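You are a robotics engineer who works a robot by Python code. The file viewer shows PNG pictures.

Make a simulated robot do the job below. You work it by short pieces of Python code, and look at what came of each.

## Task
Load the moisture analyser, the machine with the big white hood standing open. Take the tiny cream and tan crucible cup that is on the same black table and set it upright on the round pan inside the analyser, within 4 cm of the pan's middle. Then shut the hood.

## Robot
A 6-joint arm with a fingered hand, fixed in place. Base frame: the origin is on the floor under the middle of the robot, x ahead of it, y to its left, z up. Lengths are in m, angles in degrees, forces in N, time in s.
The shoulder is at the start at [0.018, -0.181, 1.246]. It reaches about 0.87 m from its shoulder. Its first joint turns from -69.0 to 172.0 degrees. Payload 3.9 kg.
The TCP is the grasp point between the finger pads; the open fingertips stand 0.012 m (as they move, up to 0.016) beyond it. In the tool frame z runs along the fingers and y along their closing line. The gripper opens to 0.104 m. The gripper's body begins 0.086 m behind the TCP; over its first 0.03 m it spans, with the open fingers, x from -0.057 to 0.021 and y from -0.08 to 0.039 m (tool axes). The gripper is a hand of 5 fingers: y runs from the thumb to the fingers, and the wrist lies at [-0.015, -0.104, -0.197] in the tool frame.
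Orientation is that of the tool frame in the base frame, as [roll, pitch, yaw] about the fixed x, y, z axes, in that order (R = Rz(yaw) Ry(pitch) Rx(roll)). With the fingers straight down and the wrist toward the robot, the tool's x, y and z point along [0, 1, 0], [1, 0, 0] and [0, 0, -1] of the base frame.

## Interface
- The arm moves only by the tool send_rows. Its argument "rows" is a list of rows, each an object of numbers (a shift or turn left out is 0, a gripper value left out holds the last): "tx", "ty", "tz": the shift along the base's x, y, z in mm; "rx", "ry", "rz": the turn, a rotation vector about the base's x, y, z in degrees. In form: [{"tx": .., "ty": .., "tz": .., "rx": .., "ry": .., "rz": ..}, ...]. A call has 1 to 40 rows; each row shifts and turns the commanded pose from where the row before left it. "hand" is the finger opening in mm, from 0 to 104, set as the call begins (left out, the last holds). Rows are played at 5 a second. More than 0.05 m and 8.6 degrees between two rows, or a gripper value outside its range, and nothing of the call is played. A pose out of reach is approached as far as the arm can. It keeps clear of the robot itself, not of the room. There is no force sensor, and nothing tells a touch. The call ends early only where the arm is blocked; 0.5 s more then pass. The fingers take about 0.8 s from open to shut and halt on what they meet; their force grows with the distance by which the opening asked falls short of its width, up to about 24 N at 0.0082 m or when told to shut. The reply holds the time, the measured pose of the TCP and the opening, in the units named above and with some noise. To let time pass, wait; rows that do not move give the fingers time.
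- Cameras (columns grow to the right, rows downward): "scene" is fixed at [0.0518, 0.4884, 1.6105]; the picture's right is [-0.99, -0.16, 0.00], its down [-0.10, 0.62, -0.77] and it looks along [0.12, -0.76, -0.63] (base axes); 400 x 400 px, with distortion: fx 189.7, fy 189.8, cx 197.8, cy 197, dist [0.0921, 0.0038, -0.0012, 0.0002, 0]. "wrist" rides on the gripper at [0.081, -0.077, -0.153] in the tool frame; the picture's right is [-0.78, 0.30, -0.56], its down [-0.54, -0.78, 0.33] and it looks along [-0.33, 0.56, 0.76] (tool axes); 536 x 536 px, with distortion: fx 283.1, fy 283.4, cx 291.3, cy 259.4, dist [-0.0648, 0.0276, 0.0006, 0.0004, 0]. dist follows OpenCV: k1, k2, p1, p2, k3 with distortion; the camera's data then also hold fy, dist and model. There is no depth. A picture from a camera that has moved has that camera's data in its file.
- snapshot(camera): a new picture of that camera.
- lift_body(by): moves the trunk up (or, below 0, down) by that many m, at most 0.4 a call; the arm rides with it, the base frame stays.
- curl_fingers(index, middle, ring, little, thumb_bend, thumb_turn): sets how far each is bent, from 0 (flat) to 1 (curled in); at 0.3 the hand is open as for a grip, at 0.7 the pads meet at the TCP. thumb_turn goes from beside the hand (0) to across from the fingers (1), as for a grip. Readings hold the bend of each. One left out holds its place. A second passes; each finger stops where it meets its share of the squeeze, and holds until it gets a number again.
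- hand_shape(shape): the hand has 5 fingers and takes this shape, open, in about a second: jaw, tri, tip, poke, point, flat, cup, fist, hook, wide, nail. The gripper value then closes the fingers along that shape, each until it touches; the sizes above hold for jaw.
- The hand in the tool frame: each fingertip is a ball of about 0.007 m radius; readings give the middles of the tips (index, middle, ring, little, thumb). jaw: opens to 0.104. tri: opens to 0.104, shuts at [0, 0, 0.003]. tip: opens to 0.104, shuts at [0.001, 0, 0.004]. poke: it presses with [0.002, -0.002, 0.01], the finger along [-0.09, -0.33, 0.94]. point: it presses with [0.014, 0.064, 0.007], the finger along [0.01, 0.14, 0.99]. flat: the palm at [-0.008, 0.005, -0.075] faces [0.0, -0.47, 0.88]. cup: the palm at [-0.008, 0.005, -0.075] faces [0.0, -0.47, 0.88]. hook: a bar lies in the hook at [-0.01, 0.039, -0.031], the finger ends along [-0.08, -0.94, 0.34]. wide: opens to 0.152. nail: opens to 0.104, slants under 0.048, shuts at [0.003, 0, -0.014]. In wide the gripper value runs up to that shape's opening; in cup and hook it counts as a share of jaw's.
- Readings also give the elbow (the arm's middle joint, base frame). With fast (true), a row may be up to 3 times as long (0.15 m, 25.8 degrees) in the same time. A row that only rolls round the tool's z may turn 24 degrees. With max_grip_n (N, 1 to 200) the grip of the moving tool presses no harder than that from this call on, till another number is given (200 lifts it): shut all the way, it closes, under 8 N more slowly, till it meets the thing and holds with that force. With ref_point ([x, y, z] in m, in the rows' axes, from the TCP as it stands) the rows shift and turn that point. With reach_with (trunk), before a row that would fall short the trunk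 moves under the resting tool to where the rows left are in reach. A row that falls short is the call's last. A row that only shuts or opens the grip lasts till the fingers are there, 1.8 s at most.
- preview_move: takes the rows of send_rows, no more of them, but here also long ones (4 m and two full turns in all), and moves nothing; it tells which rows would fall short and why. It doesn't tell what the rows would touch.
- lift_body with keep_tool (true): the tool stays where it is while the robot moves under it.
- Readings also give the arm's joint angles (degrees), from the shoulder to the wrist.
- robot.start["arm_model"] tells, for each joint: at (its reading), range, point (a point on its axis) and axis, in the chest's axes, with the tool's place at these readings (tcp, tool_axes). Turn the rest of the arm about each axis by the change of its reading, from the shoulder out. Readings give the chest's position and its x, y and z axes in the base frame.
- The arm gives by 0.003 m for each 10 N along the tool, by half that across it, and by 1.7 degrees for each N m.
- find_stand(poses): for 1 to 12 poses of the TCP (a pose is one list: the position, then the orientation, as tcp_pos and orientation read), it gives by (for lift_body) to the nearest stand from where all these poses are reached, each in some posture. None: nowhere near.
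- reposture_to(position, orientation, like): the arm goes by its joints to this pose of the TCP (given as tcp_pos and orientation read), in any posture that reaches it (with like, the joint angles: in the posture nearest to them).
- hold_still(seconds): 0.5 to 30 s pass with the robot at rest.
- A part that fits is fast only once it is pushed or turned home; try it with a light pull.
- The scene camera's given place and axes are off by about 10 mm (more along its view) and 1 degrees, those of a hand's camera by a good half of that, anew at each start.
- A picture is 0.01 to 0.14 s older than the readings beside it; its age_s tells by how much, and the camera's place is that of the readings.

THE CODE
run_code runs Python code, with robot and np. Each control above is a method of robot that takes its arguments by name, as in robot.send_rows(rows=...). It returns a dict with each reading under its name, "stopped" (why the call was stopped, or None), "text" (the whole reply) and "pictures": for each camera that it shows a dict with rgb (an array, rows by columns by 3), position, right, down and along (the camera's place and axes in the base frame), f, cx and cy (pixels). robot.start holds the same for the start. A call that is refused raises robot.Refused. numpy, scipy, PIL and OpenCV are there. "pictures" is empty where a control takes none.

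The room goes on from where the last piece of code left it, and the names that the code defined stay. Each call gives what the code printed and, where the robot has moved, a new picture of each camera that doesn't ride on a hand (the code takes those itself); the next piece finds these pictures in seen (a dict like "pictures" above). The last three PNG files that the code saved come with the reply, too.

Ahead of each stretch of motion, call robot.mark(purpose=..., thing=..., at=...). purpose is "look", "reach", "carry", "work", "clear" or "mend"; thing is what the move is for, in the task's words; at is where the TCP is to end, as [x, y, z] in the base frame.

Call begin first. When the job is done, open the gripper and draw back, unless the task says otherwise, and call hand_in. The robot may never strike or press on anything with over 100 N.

Request:
begin()

```text
The code runs in /workdir/runs/start0.
time_s: 0.0
tcp_pos: [0.3788, -0.2624, 1.2361]
orientation: [180.0, -0.1, 90.0]
opening: 0.1035
shape: jaw
bend: [0.3, 0.3, 0.3, 0.3, 0.3, 0.97]
fingertips: [[0.0063, 0.0577, 0.0034], [-0.0106, 0.0597, 0.0034], [-0.028, 0.0589, 0.0008], [-0.0422, 0.0571, -0.0189], [-0.0005, -0.059, 0.0021]]
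joint angles: [12.0, 135.5, 0.0, 118.4, -61.1, 45.7, -152.2]
elbow: [0.0066, -0.4124, 1.4838]
trunk travel left (down, up): [-0.35, 0.107]
chest position: [-0.021, -0.0035, 1.2487]
chest axes: [[0.9995, 0.0, -0.0317], [0.0, 1.0, 0.0016], [0.0317, -0.0016, 0.9995]]
at 0 s; pictures: scene
```

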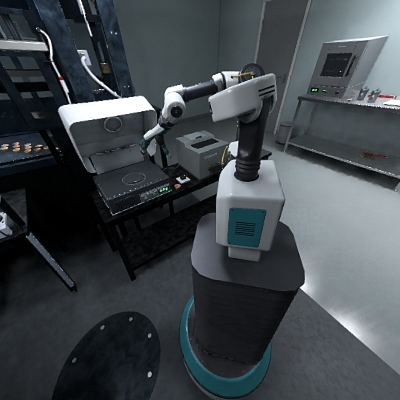

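```python
from PIL import Image
import cv2, json
print(robot.start.keys())
print(robot.start['arm_model'])
s=robot.snapshot(camera='scene'); w=robot.snapshot(camera='wrist')
S=s['pictures']['scene']; W=w['pictures']['wrist']
for P in (S,W):
    print({k:v for k,v in P.items() if k!='rgb'})
def up(rgb,box,k,name,gamma=1.0):
    im=Image.fromarray((255*(rgb/255.)**gamma).astype(np.uint8)).crop(box)
    im=im.resize((int(im.width*k),int(im.height*k)),Image.BICUBIC); im.save(name)
up(S['rgb'],(40,70,260,250),5,'s.png',0.7)
up(W['rgb'],(0,0,536,536),2,'w.png',0.8)
```

```text
dict_keys(['stopped', 'text', 'time_s', 'tcp_pos', 'orientation', 'opening', 'shape', 'bend', 'fingertips', 'joint angles', 'elbow', 'trunk travel left (down, up)', 'chest position', 'chest axes', 'pictures', 'arm_model'])
{'at': [12.02, 135.46, 0.0, 118.4, -61.14, 45.65, -152.2], 'range': [[-66.0, 170.0], [-23.0, 147.0], [0.0, 0.0], [2.0, 144.0], [-164.0, 164.0], [-115.0, 115.0], [-172.0, 172.0]], 'point': [[0.04, -0.1097, -0.0013], [0.04, -0.1794, -0.0012], [0.0253, -0.2489, 0.0681], [0.0201, -0.4111, 0.236], [0.1204, -0.3972, 0.2429], [0.2898, -0.2739, 0.1941], [0.3242, -0.274, 0.1512]], 'axis': [[0.0, -1.0, 0.0016], [-0.9781, -0.0003, -0.2083], [0.0, 0.0, 0.0], [-0.1461, 0.7138, 0.6849], [0.931, 0.3334, -0.1488], [-0.3636, 0.884, -0.294], [0.6268, -0.0014, -0.7792]], 'slides': [False, False, False, False, False, False, False], 'tcp': [0.4004, -0.2593, 0.0002], 'tool_axes': [[-0.0001, 1.0, -0.0019], [0.9995, 0.0002, 0.0316], [0.0316, -0.0019, -0.9995]]}
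{'position': array([0.0518, 0.4884, 1.6105]), 'right': array([-0.9874, -0.1585,  0.    ]), 'down': array([-0.1003,  0.6245, -0.7745]), 'along': array([ 0.1228, -0.7647, -0.6325]), 'f': 189.7, 'cx': 197.8, 'cy': 197.0, 'fy': 189.8, 'dist': array([ 0.0921,  0.0038, -0.0012,  0.0002,  0.    ]), 'model': 'radial', 'age_s': 0.063}
{'position': array([ 0.3021, -0.1825,  1.39  ]), 'right': array([ 0.2961, -0.7754,  0.5577]), 'down': array([-0.7762, -0.5356, -0.3327]), 'along': array([ 0.5568, -0.3344, -0.7604]), 'f': 283.1, 'cx': 291.3, 'cy': 259.4, 'fy': 283.4, 'dist': array([-0.0648,  0.0276,  0.0006,  0.0004,  0.    ]), 'model': 'radial', 'age_s': 0.046}
at 0 s; pictures: s.png, w.png
```

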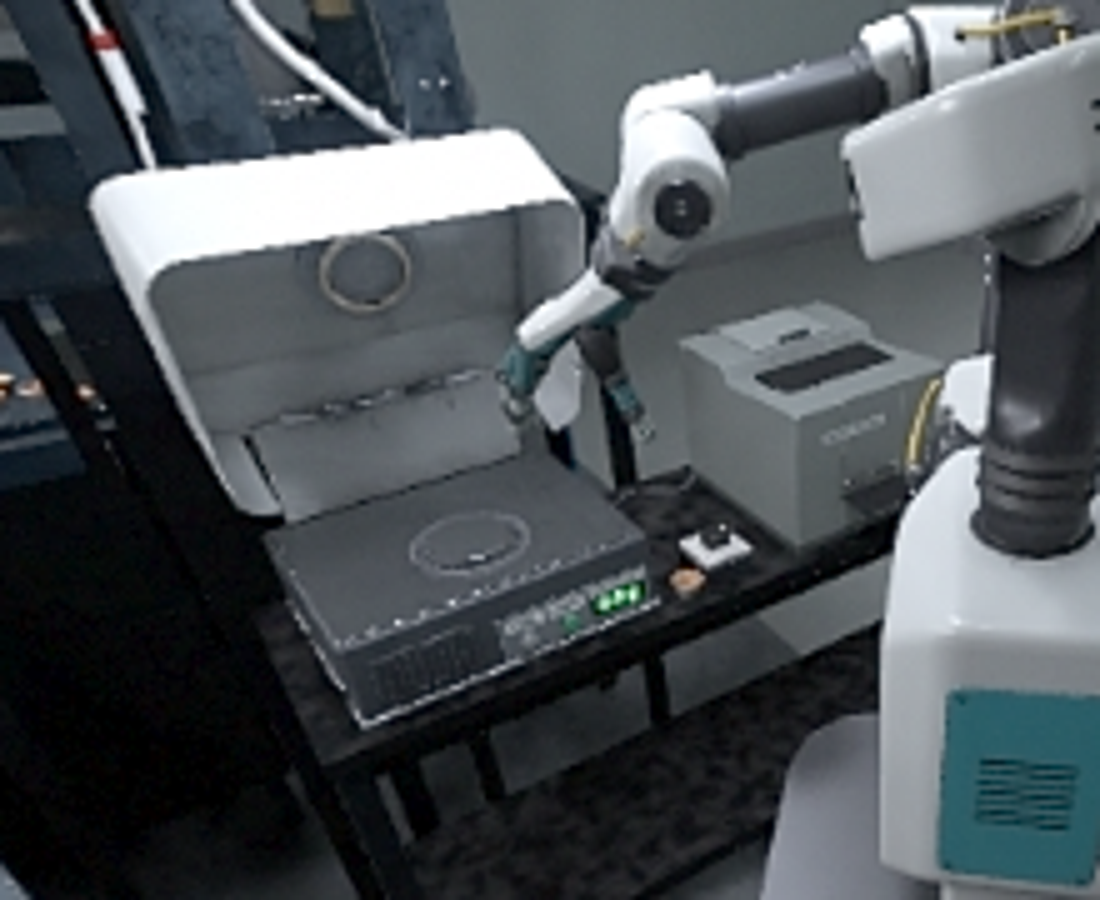

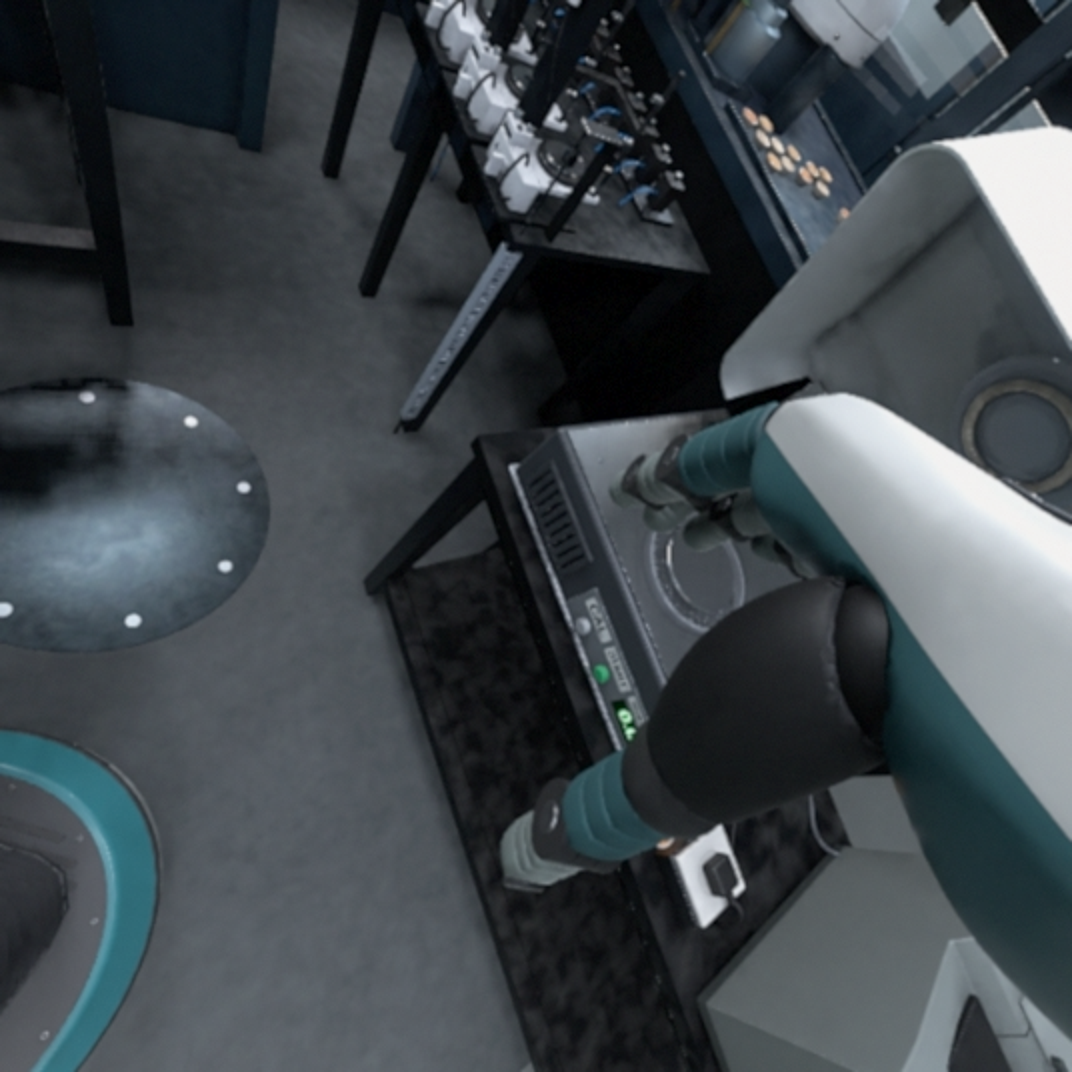

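```python
from scipy.spatial.transform import Rotation as Rot
def KD(P):
    return np.array([[P['f'],0,P['cx']],[0,P['fy'],P['cy']],[0,0,1.]]),np.array(P['dist'],float)
def ray(P,u,v):
    K,D=KD(P)
    p=cv2.undistortPointsIter(np.array([[[u,v]]],float),K,D,None,None,(3,100,1e-9))[0,0]
    d=P['right']*p[0]+P['down']*p[1]+P['along']
    return np.array(P['position']),d/np.linalg.norm(d)
def proj(P,X):
    K,D=KD(P); X=np.atleast_2d(X)-P['position']
    c=np.stack([X@P['right'],X@P['down'],X@P['along']],1)
    return cv2.projectPoints(c,np.zeros(3),np.zeros(3),K,D)[0][:,0]
def tri(*obs):
    A=np.zeros((3,3));b=np.zeros(3);rs=[]
    for P,u,v in obs:
        o,d=ray(P,u,v);M=np.eye(3)-np.outer(d,d);A+=M;b+=M@o;rs.append((o,M))
    X=np.linalg.solve(A,b)
    return X.round(4),[round(float(np.linalg.norm(M@(X-o))),4) for o,M in rs]
def onz(P,u,v,z):
    o,d=ray(P,u,v);return (o+d*(z-o[2])/d[2]).round(4)
def avg(cam,n=6):
    Ps=[robot.snapshot(camera=cam)['pictures'][cam] for i in range(n)]
    P=dict(Ps[-1]);P['rgb']=np.mean([p['rgb'].astype(float) for p in Ps],0)
    for k in ('position','right','down','along'): P[k]=np.mean([p[k] for p in Ps],0)
    return P
from PIL import ImageDraw
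def grid(P,box,k,name,gamma=0.7,step=10,pts=None,lines=None):
    rgb=P['rgb']
    im=Image.fromarray((255*(np.clip(rgb,0,255)/255.)**gamma).astype(np.uint8)).crop(box)
    im=im.resize((int(im.width*k),int(im.height*k)),Image.BICUBIC)
    d=ImageDraw.Draw(im)
    f=lambda p:((p[0]-box[0]+.5)*k,(p[1]-box[1]+.5)*k)
    for x in range((box[0]//step+1)*step,box[2],step):
        X=(x-box[0]+.5)*k; d.line([(X,0),(X,8)],fill='yellow'); d.text((X-8,9),str(x),fill='yellow')
        for y in range((box[1]//step+1)*step,box[3],step):
            Y=(y-box[1]+.5)*k; d.rectangle([X-.5,Y-.5,X+.5,Y+.5],fill='yellow')
    for y in range((box[1]//step+1)*step,box[3],step):
        Y=(y-box[1]+.5)*k; d.line([(0,Y),(8,Y)],fill='yellow'); d.text((10,Y-5),str(y),fill='yellow')
    if pts is not None:
        for p in proj(P,np.array(pts,float)):
            X,Y=f(p); d.ellipse([X-2,Y-2,X+2,Y+2],fill='red')
    if lines is not None:
        for L in lines:
            d.line([f(p) for p in proj(P,np.array(L,float))],fill='cyan')
    im.save(name)
S0=avg('scene');W0=avg('wrist')
grid(S0,(85,145,205,230),9,'s.png')
grid(W0,(220,190,440,480),4,'w.png')
grid(S0,(50,85,170,190),9,'s2.png')
```

```text
at 0 s; pictures: s.png, w.png, s2.png
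```

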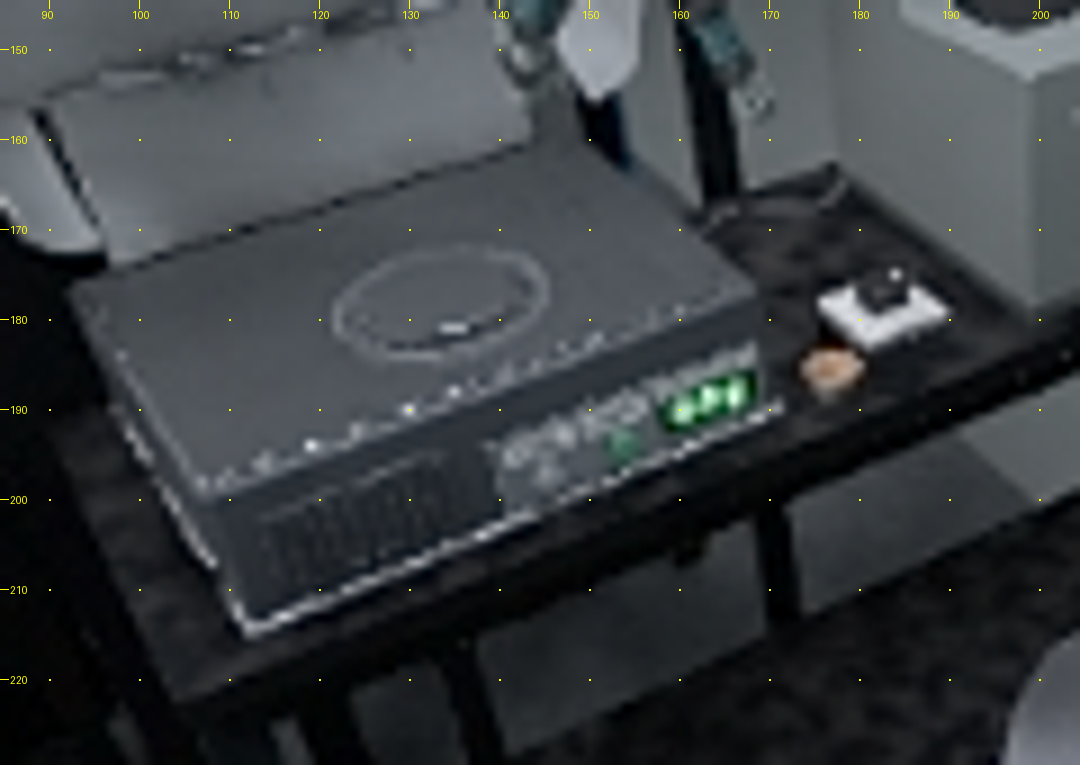

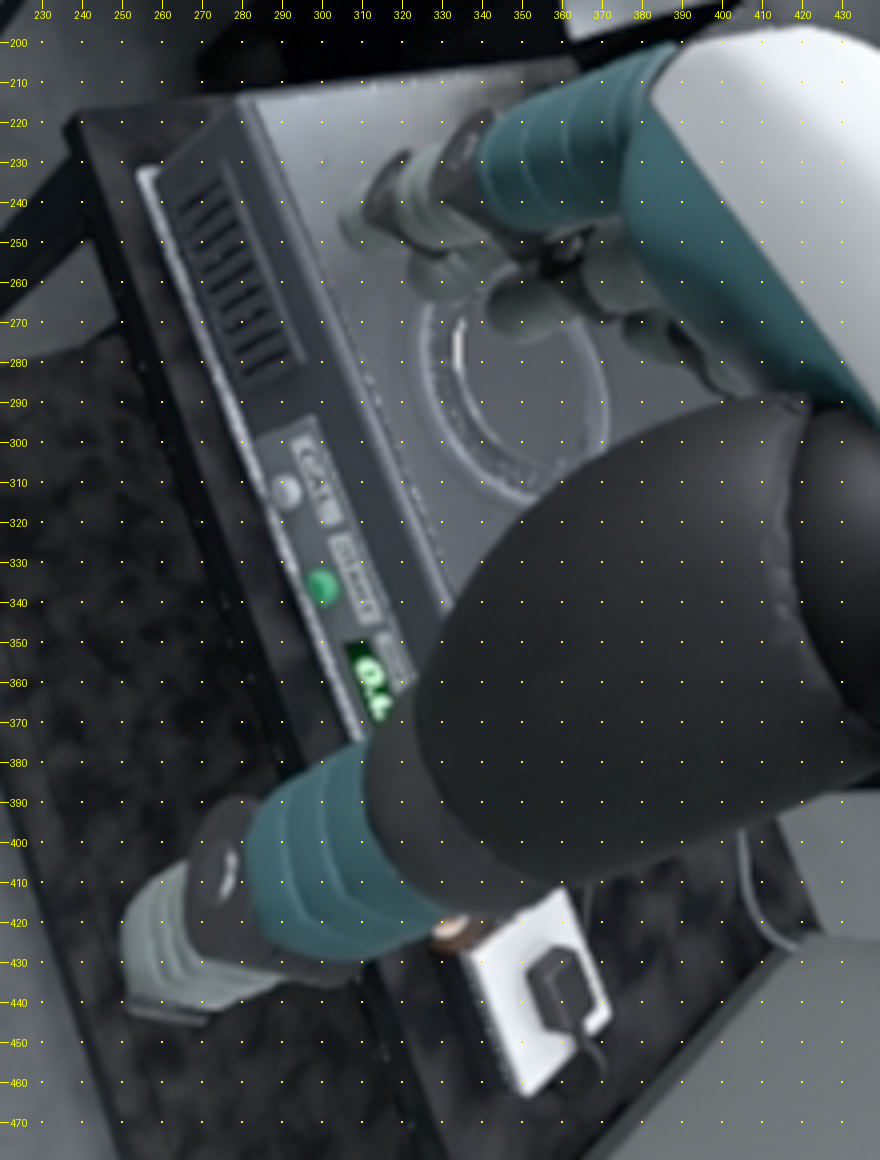

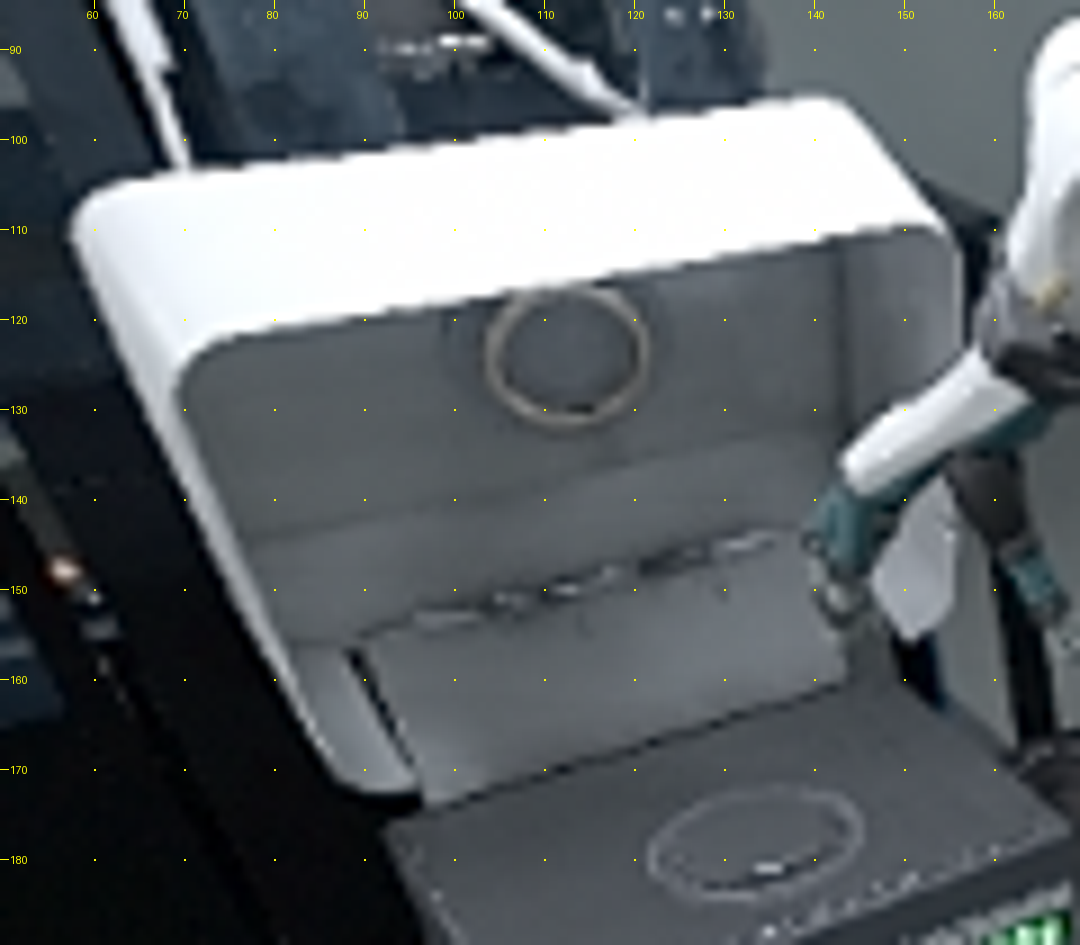

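```python
pairs={'top FL':((107,199.5),(280,213.5)),'plinth FL':((112,214.7),(254.5,232.5)),'green':((153.7,193.8),(300.3,336.3)),'grey btn':((145,197),(291,312.5)),
'pan':((133.5,178.2),(348,285)),'table FL':((104,222.5),(238,217.5)),'top BL':((92,176.5),(362,204)),
'sock a':((181.3,183),(337,428.5)),'sock b':((190,179),(351,463)),'sock d':((175.3,178),(360,412)),'ring':((112.4,123.8),(510.5,217)),'cup':((177,185),(329,414))}
for k,(a,b) in pairs.items(): print(k,tri((S0,*a),(W0,*b)))
grid(W0,(340,40,536,280),5,'w.png',gamma=1)
```

```text
top FL (array([ 0.7772, -0.3404,  0.8437]), [0.0205, 0.0205])
plinth FL (array([ 0.782 , -0.336 ,  0.7096]), [0.0184, 0.0184])
green (array([ 0.5866, -0.6055,  0.6935]), [0.0115, 0.0115])
grey btn (array([ 0.6292, -0.5416,  0.7088]), [0.0117, 0.0117])
pan (array([ 0.7379, -0.6286,  0.8171]), [0.0196, 0.0196])
table FL (array([ 0.8051, -0.2742,  0.6951]), [0.017, 0.017])
top BL (array([ 1.0121, -0.5692,  0.8539]), [0.0279, 0.0279])
sock a (array([ 0.4186, -0.8686,  0.6311]), [0.0009, 0.0009])
sock b (array([ 0.3476, -0.938 ,  0.6394]), [0.0066, 0.0066])
sock d (array([ 0.5052, -0.9881,  0.5975]), [0.0026, 0.0026])
ring (array([ 0.7027, -0.5503,  1.2529]), [0.025, 0.025])
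cup (array([ 0.4446, -0.8144,  0.6441]), [0.0, 0.0])
at 0 s; pictures: w.png
```

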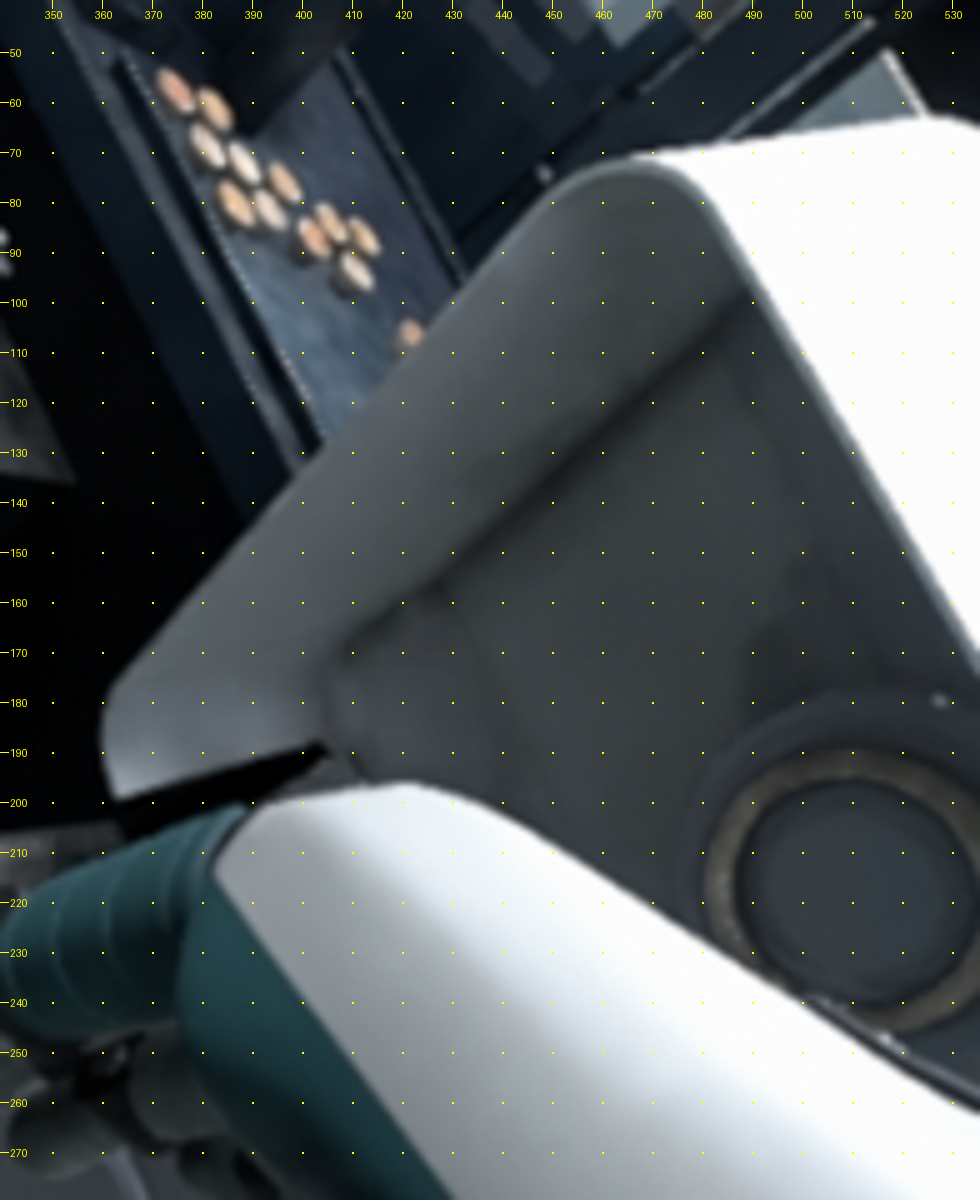

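```python
def pose(r): return np.array(r['tcp_pos']),Rot.from_euler('xyz',r['orientation'],degrees=True).as_matrix()
r0=robot.start
p,R=pose(r0)
tips=np.array(r0['fingertips'])@R.T+p
wr=p+R@np.array([-0.015,-0.104,-0.197])
am=r0['arm_model'];C=np.array(r0['chest axes']).T;cp=np.array(r0['chest position'])
jp=np.array(am['point'])@C.T+cp
print(jp,wr, C@np.array(am['tcp'])+cp)
grid(S0,(125,55,285,175),7,'s.png',pts=list(tips)+[wr,r0['elbow']]+list(jp))
grid(W0,(220,190,440,480),4,'w.png',pts=tips)
print(proj(S0,tips),proj(W0,tips))
grid(S0,(0,0,400,400),3,'s2.png',gamma=0.55,step=20)
```

```text
[[ 0.01893879 -0.11319792  1.24595713]
 [ 0.01894196 -0.18289808  1.24594556]
 [ 0.00644612 -0.25250896  1.3155657 ]
 [ 0.00657115 -0.4149776   1.48328707]
 [ 0.10703973 -0.40108864  1.48702635]
 [ 0.27480807 -0.27771056  1.43307805]
 [ 0.30783094 -0.27774192  1.38910886]] [ 0.2748     -0.27774381  1.43307352] [ 0.37920614 -0.26280032  1.23579234]
[[138.88465003 149.47790237]
 [139.9284721  147.81345888]
 [141.45910497 145.65710468]
 [142.15798152 140.22562144]
 [164.86860439 150.68732891]] [[303.10981812 243.13829963]
 [319.89037099 253.04951955]
 [337.55261859 264.36951824]
 [367.5588355  267.82068801]
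 [256.50574791 405.25479019]]
at 0 s; pictures: s.png, w.png, s2.png
```

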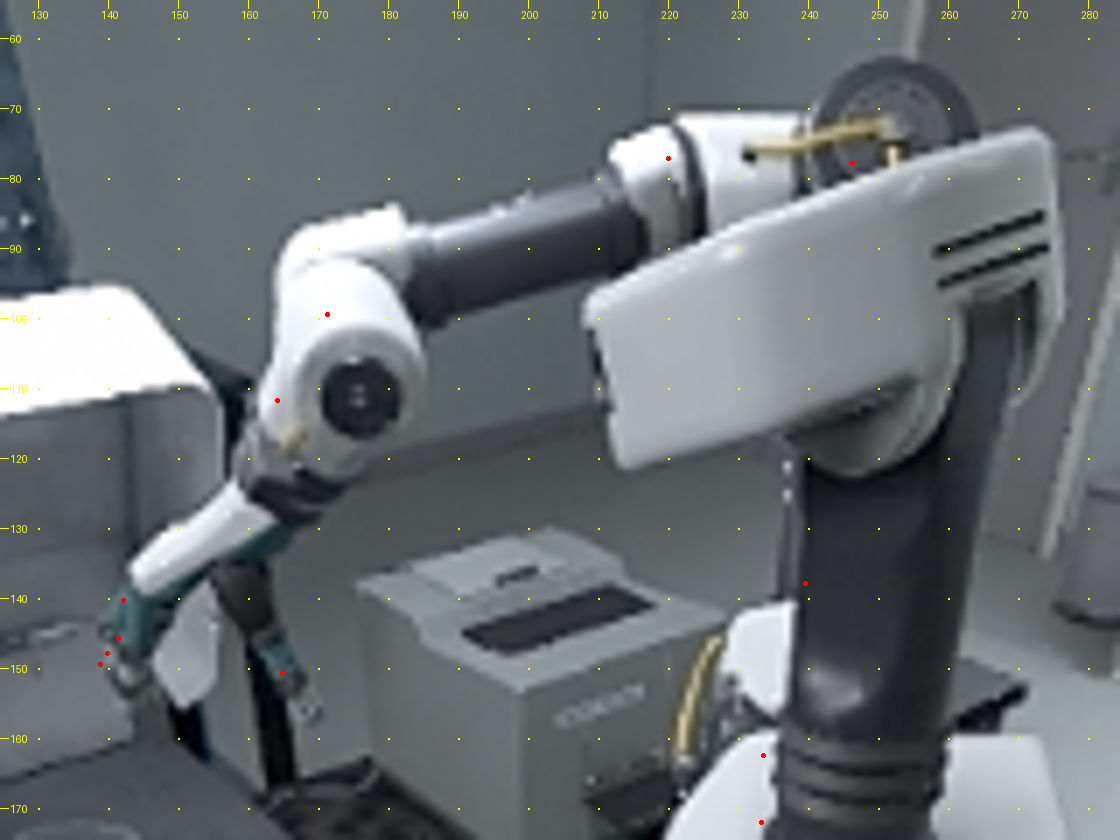

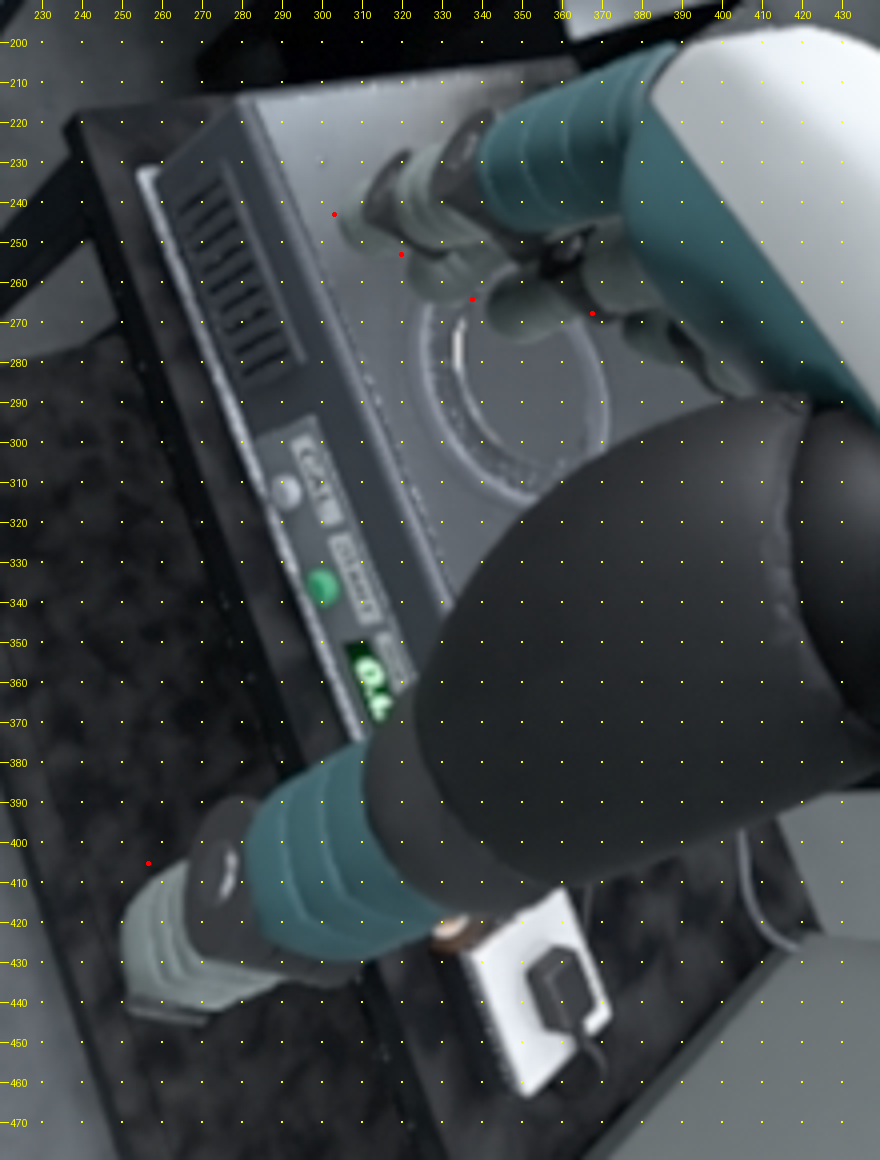

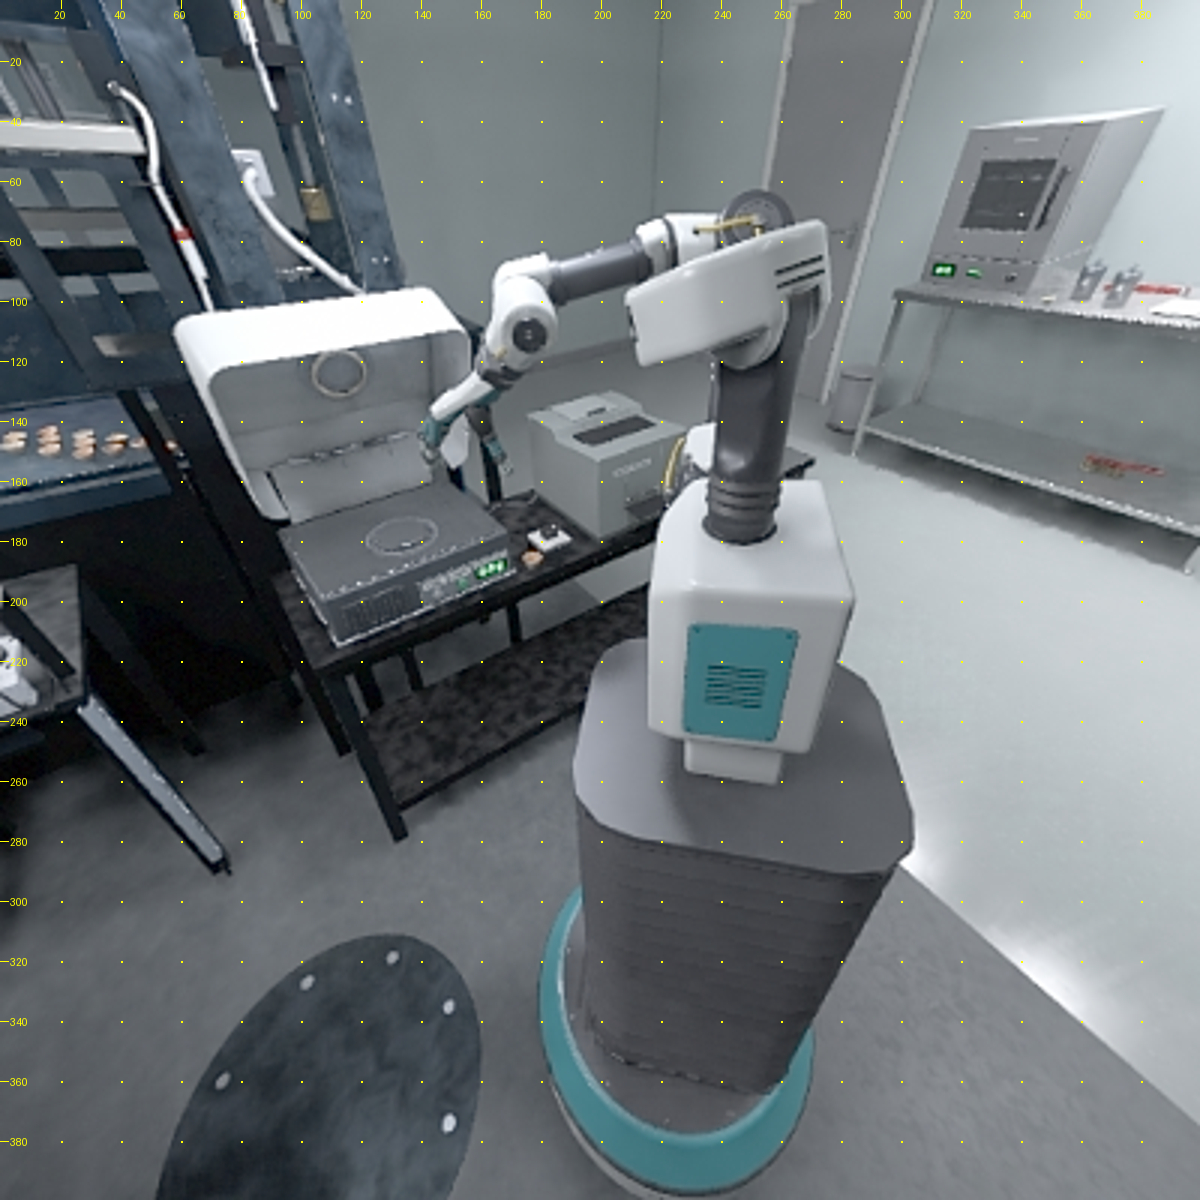

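```python
grid(S0,(40,230,180,400),6,'s.png',gamma=0.55)
grid(W0,(0,130,260,350),4,'w.png',gamma=0.7)
grid(S0,(130,125,205,200),13,'s2.png',gamma=0.7,step=5)
```

```text
at 0 s; pictures: s.png, w.png, s2.png
```

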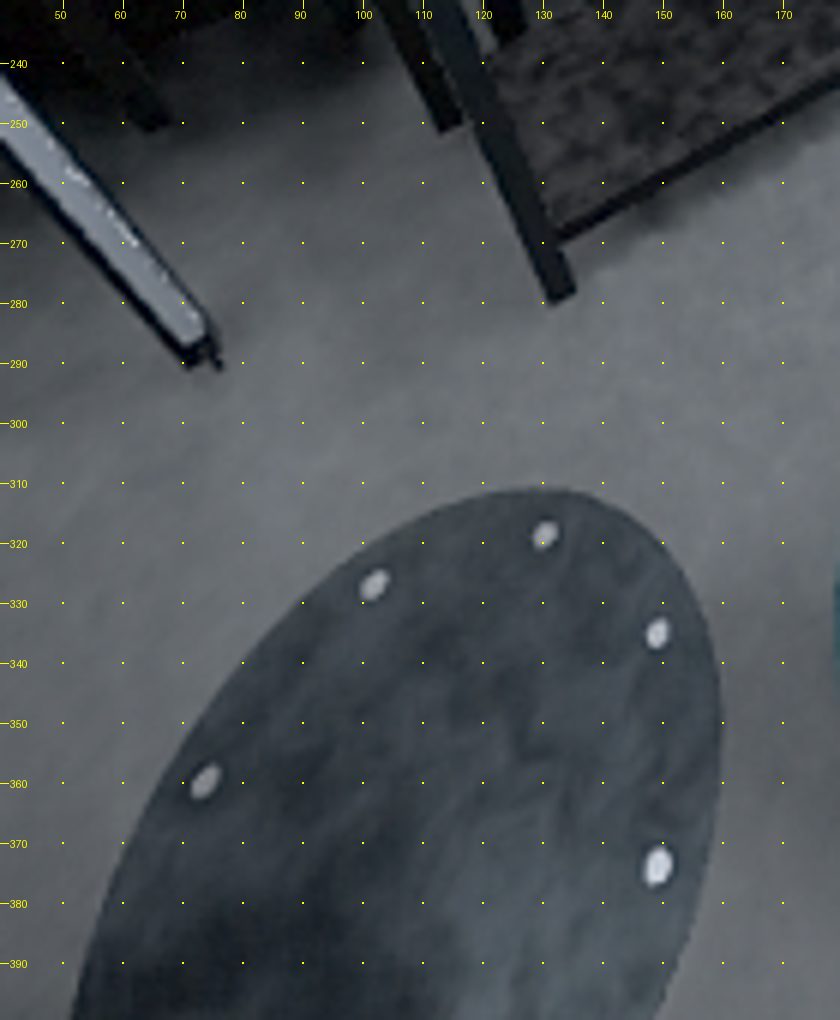

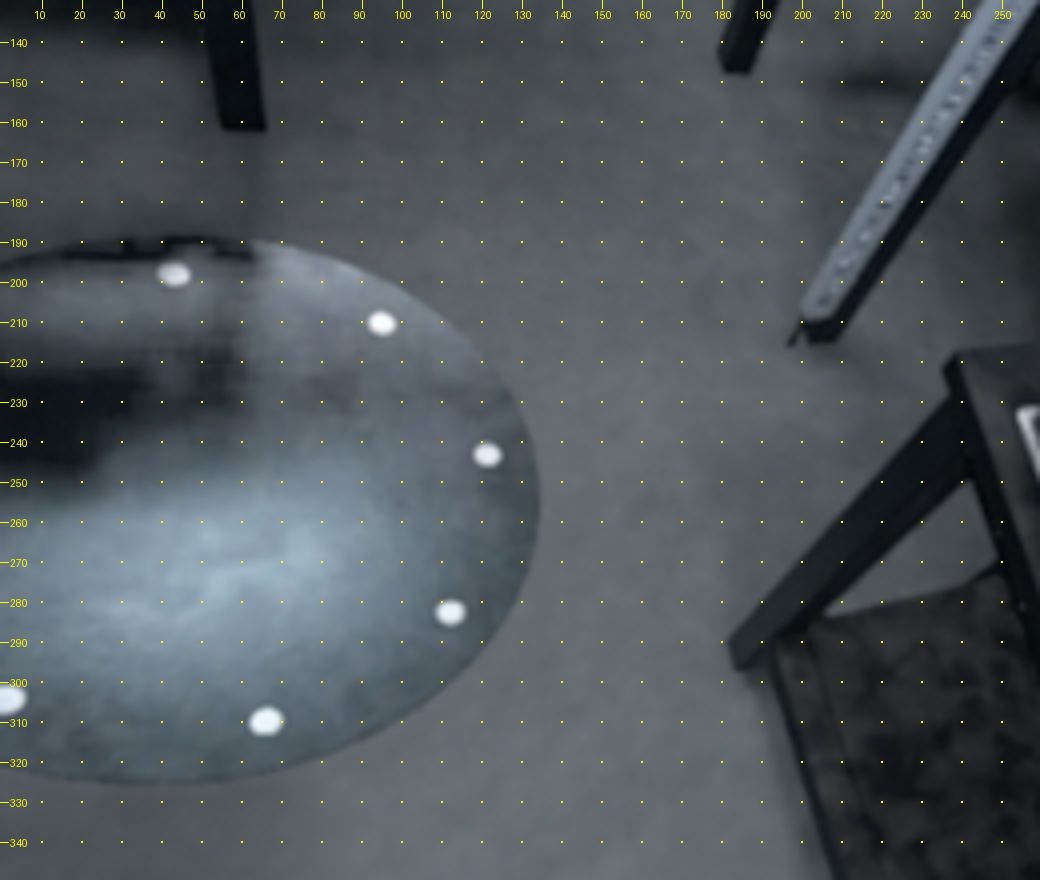

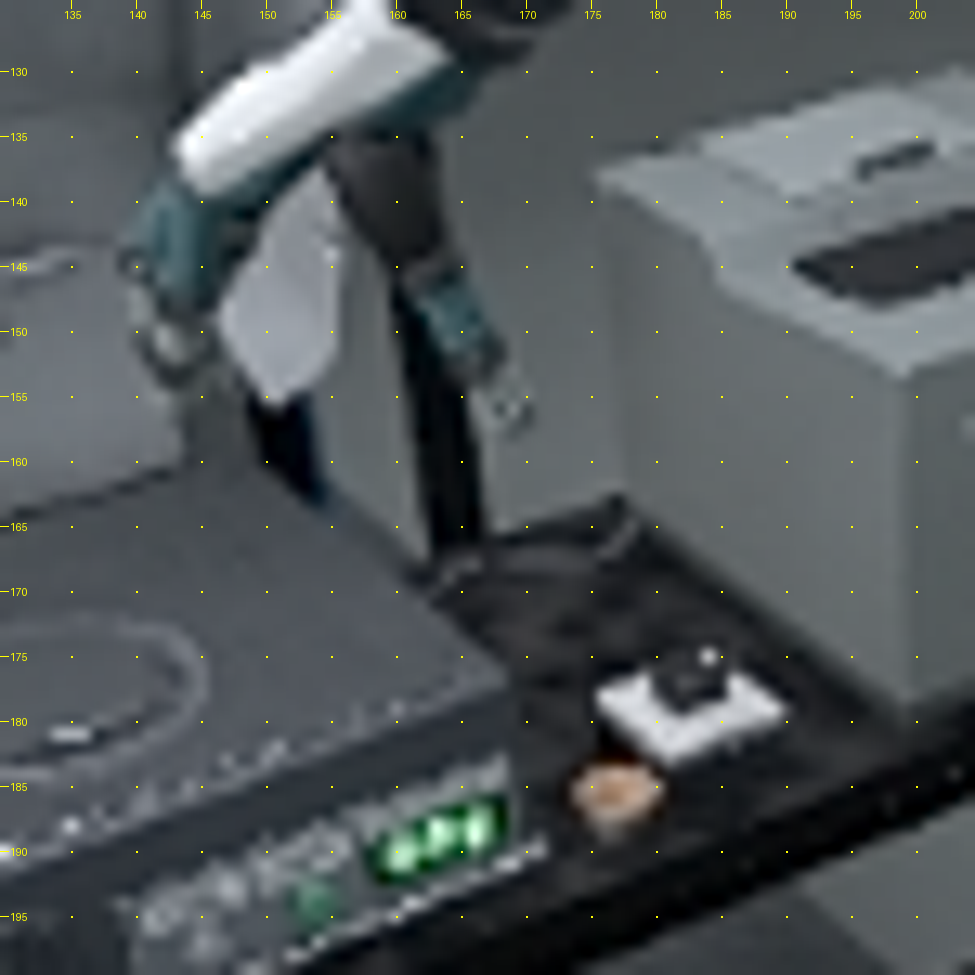

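```python
sb=[(73.7,359.6),(101.9,327),(130.4,318.6),(149.1,335),(149.2,373.8)]
wb=[(43.2,198),(95,210.2),(121.5,243.2),(112.2,282.6),(66,309.7),(1.5,304)]
print([onz(S0,*a,0.005) for a in sb]);print([onz(W0,*a,0.005) for a in wb])
print(onz(S0,76.5,291,0),onz(W0,197,216,0),onz(S0,131.5,280.3,0),onz(W0,181.3,290,0),onz(S0,135.6,278,0),onz(W0,183.3,297,0))
```

```text
[array([0.8744, 0.2571, 0.005 ]), array([0.8011, 0.0851, 0.005 ]), array([0.6273, 0.0139, 0.005 ]), array([0.4566, 0.0866, 0.005 ]), array([0.3857, 0.2605, 0.005 ])]
[array([0.8389, 0.3887, 0.005 ]), array([0.9127, 0.2141, 0.005 ]), array([0.8404, 0.0378, 0.005 ]), array([ 0.6638, -0.0342,  0.005 ]), array([0.4872, 0.04  , 0.005 ]), array([0.415 , 0.2151, 0.005 ])]
[ 1.1417 -0.117   0.    ] [ 1.1972 -0.1685  0.    ] [ 0.747  -0.2528  0.    ] [ 0.7893 -0.3034  0.    ] [ 0.7211 -0.2764  0.    ] [ 0.7637 -0.3286  0.    ]
at 0 s; pictures: none, as the robot has not moved
```

```python
from scipy.optimize import least_squares
def corr(P,x):
    # x: 3 shift (camera axes), 3 rotvec (camera axes)
    Q=dict(P);M=np.stack([P['right'],P['down'],P['along']],1)
    U,_,Vt=np.linalg.svd(M);M=U@Vt
    Q['position']=np.array(P['position'])+M@x[:3]
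    M=M@Rot.from_rotvec(x[3:]).as_matrix()
    Q['right'],Q['down'],Q['along']=M.T
    return Q
views={'S0':(S0,'s'),'W0':(W0,'w')}
obs={}  # name -> list of (view,u,v,sigma)
zfix={}
def add(n,v,u,vv,s=0.7): obs.setdefault(n,[]).append((v,u,vv,s))
for i in range(5):
    add(f'b{i}','S0',*sb[i],0.4);add(f'b{i}','W0',*wb[i+1],0.5);zfix[f'b{i}']=(0.006,0.004)
add('f1','S0',76.5,291);add('f1','W0',197,216);zfix['f1']=(0,0.005)
add('f2','S0',131.5,280.3);add('f2','W0',181.3,290);zfix['f2']=(0,0.003)
add('f3','S0',135.6,278);add('f3','W0',183.3,297);zfix['f3']=(0,0.003)
for k in ['top FL','plinth FL','green','grey btn','pan','table FL','top BL','ring']:
    a,b=pairs[k];s=0.5 if k in('green','ring') else 1.0
    add(k,'S0',*a,s);add(k,'W0',*b,s*1.3)
known=[('S0',tips[4],168.7,156,0.8),('S0',tips[0],143,153.5,1.5),('W0',tips[4],263,423,6),('W0',tips[0],313,245,3),('W0',tips[1],331,257,3),('W0',tips[2],351,267,3)]
def solve(verbose=True):
    names=[n for n in obs if len(obs[n])>1 or n in zfix]
    X0=[]
    for n in names:
        if len(obs[n])>1: X0.append(tri(*[(views[v][0],u,vv) for v,u,vv,s in obs[n]])[0])
        else: X0.append(onz(views[obs[n][0][0]][0],obs[n][0][1],obs[n][0][2],zfix[n][0]))
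    def cams(x): return {v:corr(P,x[:6] if t=='s' else x[6:12]) for v,(P,t) in views.items()}
    def res(x,lab=False):
        c=cams(x);r=[];L=[]
        r+=list(x[:3]/np.array([.01,.01,.015]))+list(x[3:6]/np.radians(1))+list(x[6:9]/.006)+list(x[9:12]/np.radians(.6))
        for i,n in enumerate(names):
            X=x[12+3*i:15+3*i]
            for v,u,vv,s in obs[n]:
                e=proj(c[v],X)[0]-[u,vv];r+=list(e/s);L.append((n,v,e.round(1)))
            if n in zfix:r.append((X[2]-zfix[n][0])/zfix[n][1])
        for v,X,u,vv,s in known:
            e=proj(c[v],X)[0]-[u,vv];r+=list(e/s);L.append(('known',v,e.round(1)))
        return L if lab else np.array(r)
    sol=least_squares(res,np.r_[np.zeros(12),np.ravel(X0)],x_scale=0.01)
    x=sol.x;cov=np.linalg.inv(sol.jac.T@sol.jac);sd=np.sqrt(np.diag(cov))
    PT={n:x[12+3*i:15+3*i] for i,n in enumerate(names)}
    if verbose:
        print('cost',sol.cost,'scene',x[:3].round(4),np.degrees(x[3:6]).round(2),'wrist',x[6:9].round(4),np.degrees(x[9:12]).round(2))
        L=res(x,True)
        for i,n in enumerate(names):print(n,PT[n].round(4),sd[12+3*i:15+3*i].round(4),[(l[1],*l[2].tolist()) for l in L if l[0]==n])
        print([(l[1],*l[2].tolist()) for l in L if l[0]=='known'])
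    return x[:6],x[6:12],cams(x),PT
xs,xw,cam,PT=solve()
for k,(a,b) in pairs.items(): print(k,tri((cam['S0'],*a),(cam['W0'],*b)))
```

```text
cost 6.771575977354457 scene [-0.0043 -0.0026 -0.0075] [ 1.18 -0.6   0.05] wrist [-0.0042 -0.0022  0.0102] [ 0.13 -0.84  0.17]
b0 [0.9069 0.2343 0.0057] [0.0123 0.0107 0.0035] [('S0', 0.0, -0.0), ('W0', -0.0, -0.0)]
b1 [0.8352 0.0587 0.0055] [0.0114 0.0102 0.0036] [('S0', 0.1, -0.1), ('W0', -0.0, -0.1)]
b2 [ 0.6595 -0.0141  0.0061] [0.0105 0.0099 0.0036] [('S0', -0.0, 0.0), ('W0', 0.0, 0.0)]
b3 [0.4844 0.0592 0.0062] [0.0103 0.0099 0.0035] [('S0', 0.1, 0.0), ('W0', 0.0, -0.0)]
b4 [0.412  0.2345 0.0047] [0.0108 0.0105 0.0035] [('S0', -0.1, -0.1), ('W0', -0.1, -0.0)]
f1 [ 1.1872e+00 -1.4560e-01  3.0000e-04] [0.0138 0.0112 0.0048] [('S0', -0.0, 0.1), ('W0', 0.1, 0.0)]
f2 [ 7.839e-01 -2.819e-01  5.000e-04] [0.0108 0.0101 0.003 ] [('S0', -0.0, 0.6), ('W0', 0.3, 0.1)]
f3 [ 7.585e-01 -3.068e-01  4.000e-04] [0.0107 0.0101 0.003 ] [('S0', -0.1, 0.5), ('W0', 0.2, 0.1)]
top FL [ 0.7588 -0.3191  0.8842] [0.0104 0.0062 0.0114] [('S0', -0.2, -0.1), ('W0', -0.1, 0.1)]
plinth FL [ 0.7575 -0.3106  0.7646] [0.0104 0.0067 0.0131] [('S0', -0.0, -0.0), ('W0', -0.0, 0.0)]
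green [ 0.5504 -0.5199  0.8019] [0.006  0.0071 0.0104] [('S0', -0.0, -0.0), ('W0', -0.0, 0.0)]
grey btn [ 0.5932 -0.4748  0.8016] [0.0098 0.0107 0.0173] [('S0', 0.4, 0.1), ('W0', 0.1, -0.3)]
pan [ 0.6915 -0.5522  0.8965] [0.015  0.0157 0.0183] [('S0', 0.2, 0.1), ('W0', 0.1, -0.1)]
table FL [ 0.7828 -0.2548  0.7452] [0.01   0.0062 0.0122] [('S0', 0.2, 0.1), ('W0', 0.1, -0.2)]
top BL [ 0.9985 -0.5459  0.8826] [0.0195 0.0136 0.0151] [('S0', -0.0, -0.0), ('W0', -0.0, 0.0)]
ring [ 0.7753 -0.6219  1.2373] [0.013  0.0129 0.0061] [('S0', 0.0, -0.4), ('W0', -0.2, 0.0)]
[('S0', -0.3, -0.0), ('S0', -0.1, 1.4), ('W0', 3.7, -3.0), ('W0', 0.5, 0.9), ('W0', -0.1, -0.8), ('W0', -1.6, 0.9)]
top FL (array([ 0.7587, -0.3192,  0.8836]), [0.0009, 0.0009])
plinth FL (array([ 0.7575, -0.3107,  0.7645]), [0.0002, 0.0002])
green (array([ 0.5502, -0.5199,  0.8019]), [0.0002, 0.0002])
grey btn (array([ 0.5942, -0.4744,  0.8022]), [0.0018, 0.0018])
pan (array([ 0.6918, -0.5521,  0.8969]), [0.0008, 0.0008])
table FL (array([ 0.7828, -0.2547,  0.7458]), [0.001, 0.001])
top BL (array([ 0.9986, -0.546 ,  0.8824]), [0.0002, 0.0002])
sock a (array([ 0.395 , -0.7021,  0.7893]), [0.0015, 0.0015])
sock b (array([ 0.3374, -0.7612,  0.7943]), [0.0016, 0.0016])
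sock d (array([ 0.4556, -0.7616,  0.7931]), [0.0015, 0.0015])
ring (array([ 0.7766, -0.6228,  1.2359]), [0.0014, 0.0014])
cup (array([ 0.4176, -0.6631,  0.795 ]), [0.0001, 0.0001])
at 0 s; pictures: none, as the robot has not moved
```

```python
Sc,Wc=cam['S0'],cam['W0']
zt=0.884
FL=onz(Sc,107,199.5,zt);FR=onz(Sc,169,177,zt);BL=onz(Sc,92,176.5,zt)
print(FL,FR,BL,np.linalg.norm(FR-FL),np.linalg.norm(BL-FL),np.degrees(np.arctan2(*(FR-FL)[1::-1])),np.degrees(np.arctan2(*(BL-FL)[1::-1])))
print('post bottom',onz(Sc,96.8,174.3,zt),onz(Sc,143.5,160.5,zt))
print('pan',[onz(Sc,*p,0.893) for p in [(133.5,178.2),(121.7,180),(145.2,176.3)]])
print('cup',[onz(Sc,*p,0.79) for p in [(177,185.3),(173.5,185.3),(180.5,185.3)]])
print('table front',[onz(Sc,*p,0.755) for p in [(104,222),(200,181.5)]])
print('other machine',onz(Sc,199,179.5,.757),onz(Sc,178.5,163.5,.757))
print('sock',[onz(Sc,*p,0.79) for p in [(181.3,183),(190,179),(175.3,178)]])
grid(S0,(165,168,195,198),30,'s2.png',gamma=0.7,step=2)
grid(W0,(315,400,375,470),14,'w.png',gamma=0.7,step=5)
```

```text
[ 0.7571 -0.3182  0.884 ] [ 0.4609 -0.628   0.884 ] [ 0.9962 -0.5434  0.884 ] 0.42861460544409824 0.3284567703671215 -133.71436993187277 -43.285217459547226
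post bottom [ 0.9812 -0.5765  0.884 ] [ 0.7382 -0.8392  0.884 ]
pan [array([ 0.6963, -0.5583,  0.893 ]), array([ 0.7652, -0.5231,  0.893 ]), array([ 0.6258, -0.5957,  0.893 ])]
cup [array([ 0.4187, -0.6663,  0.79  ]), array([ 0.4452, -0.6621,  0.79  ]), array([ 0.3922, -0.6706,  0.79  ])]
table front [array([ 0.7788, -0.2512,  0.755 ]), array([ 0.261 , -0.7985,  0.755 ])]
other machine [ 0.2734 -0.8239  0.757 ] [ 0.5097 -1.0673  0.757 ]
sock [array([ 0.3935, -0.7023,  0.79  ]), array([ 0.3378, -0.7694,  0.79  ]), array([ 0.4583, -0.7653,  0.79  ])]
at 0 s; pictures: s2.png, w.png
```

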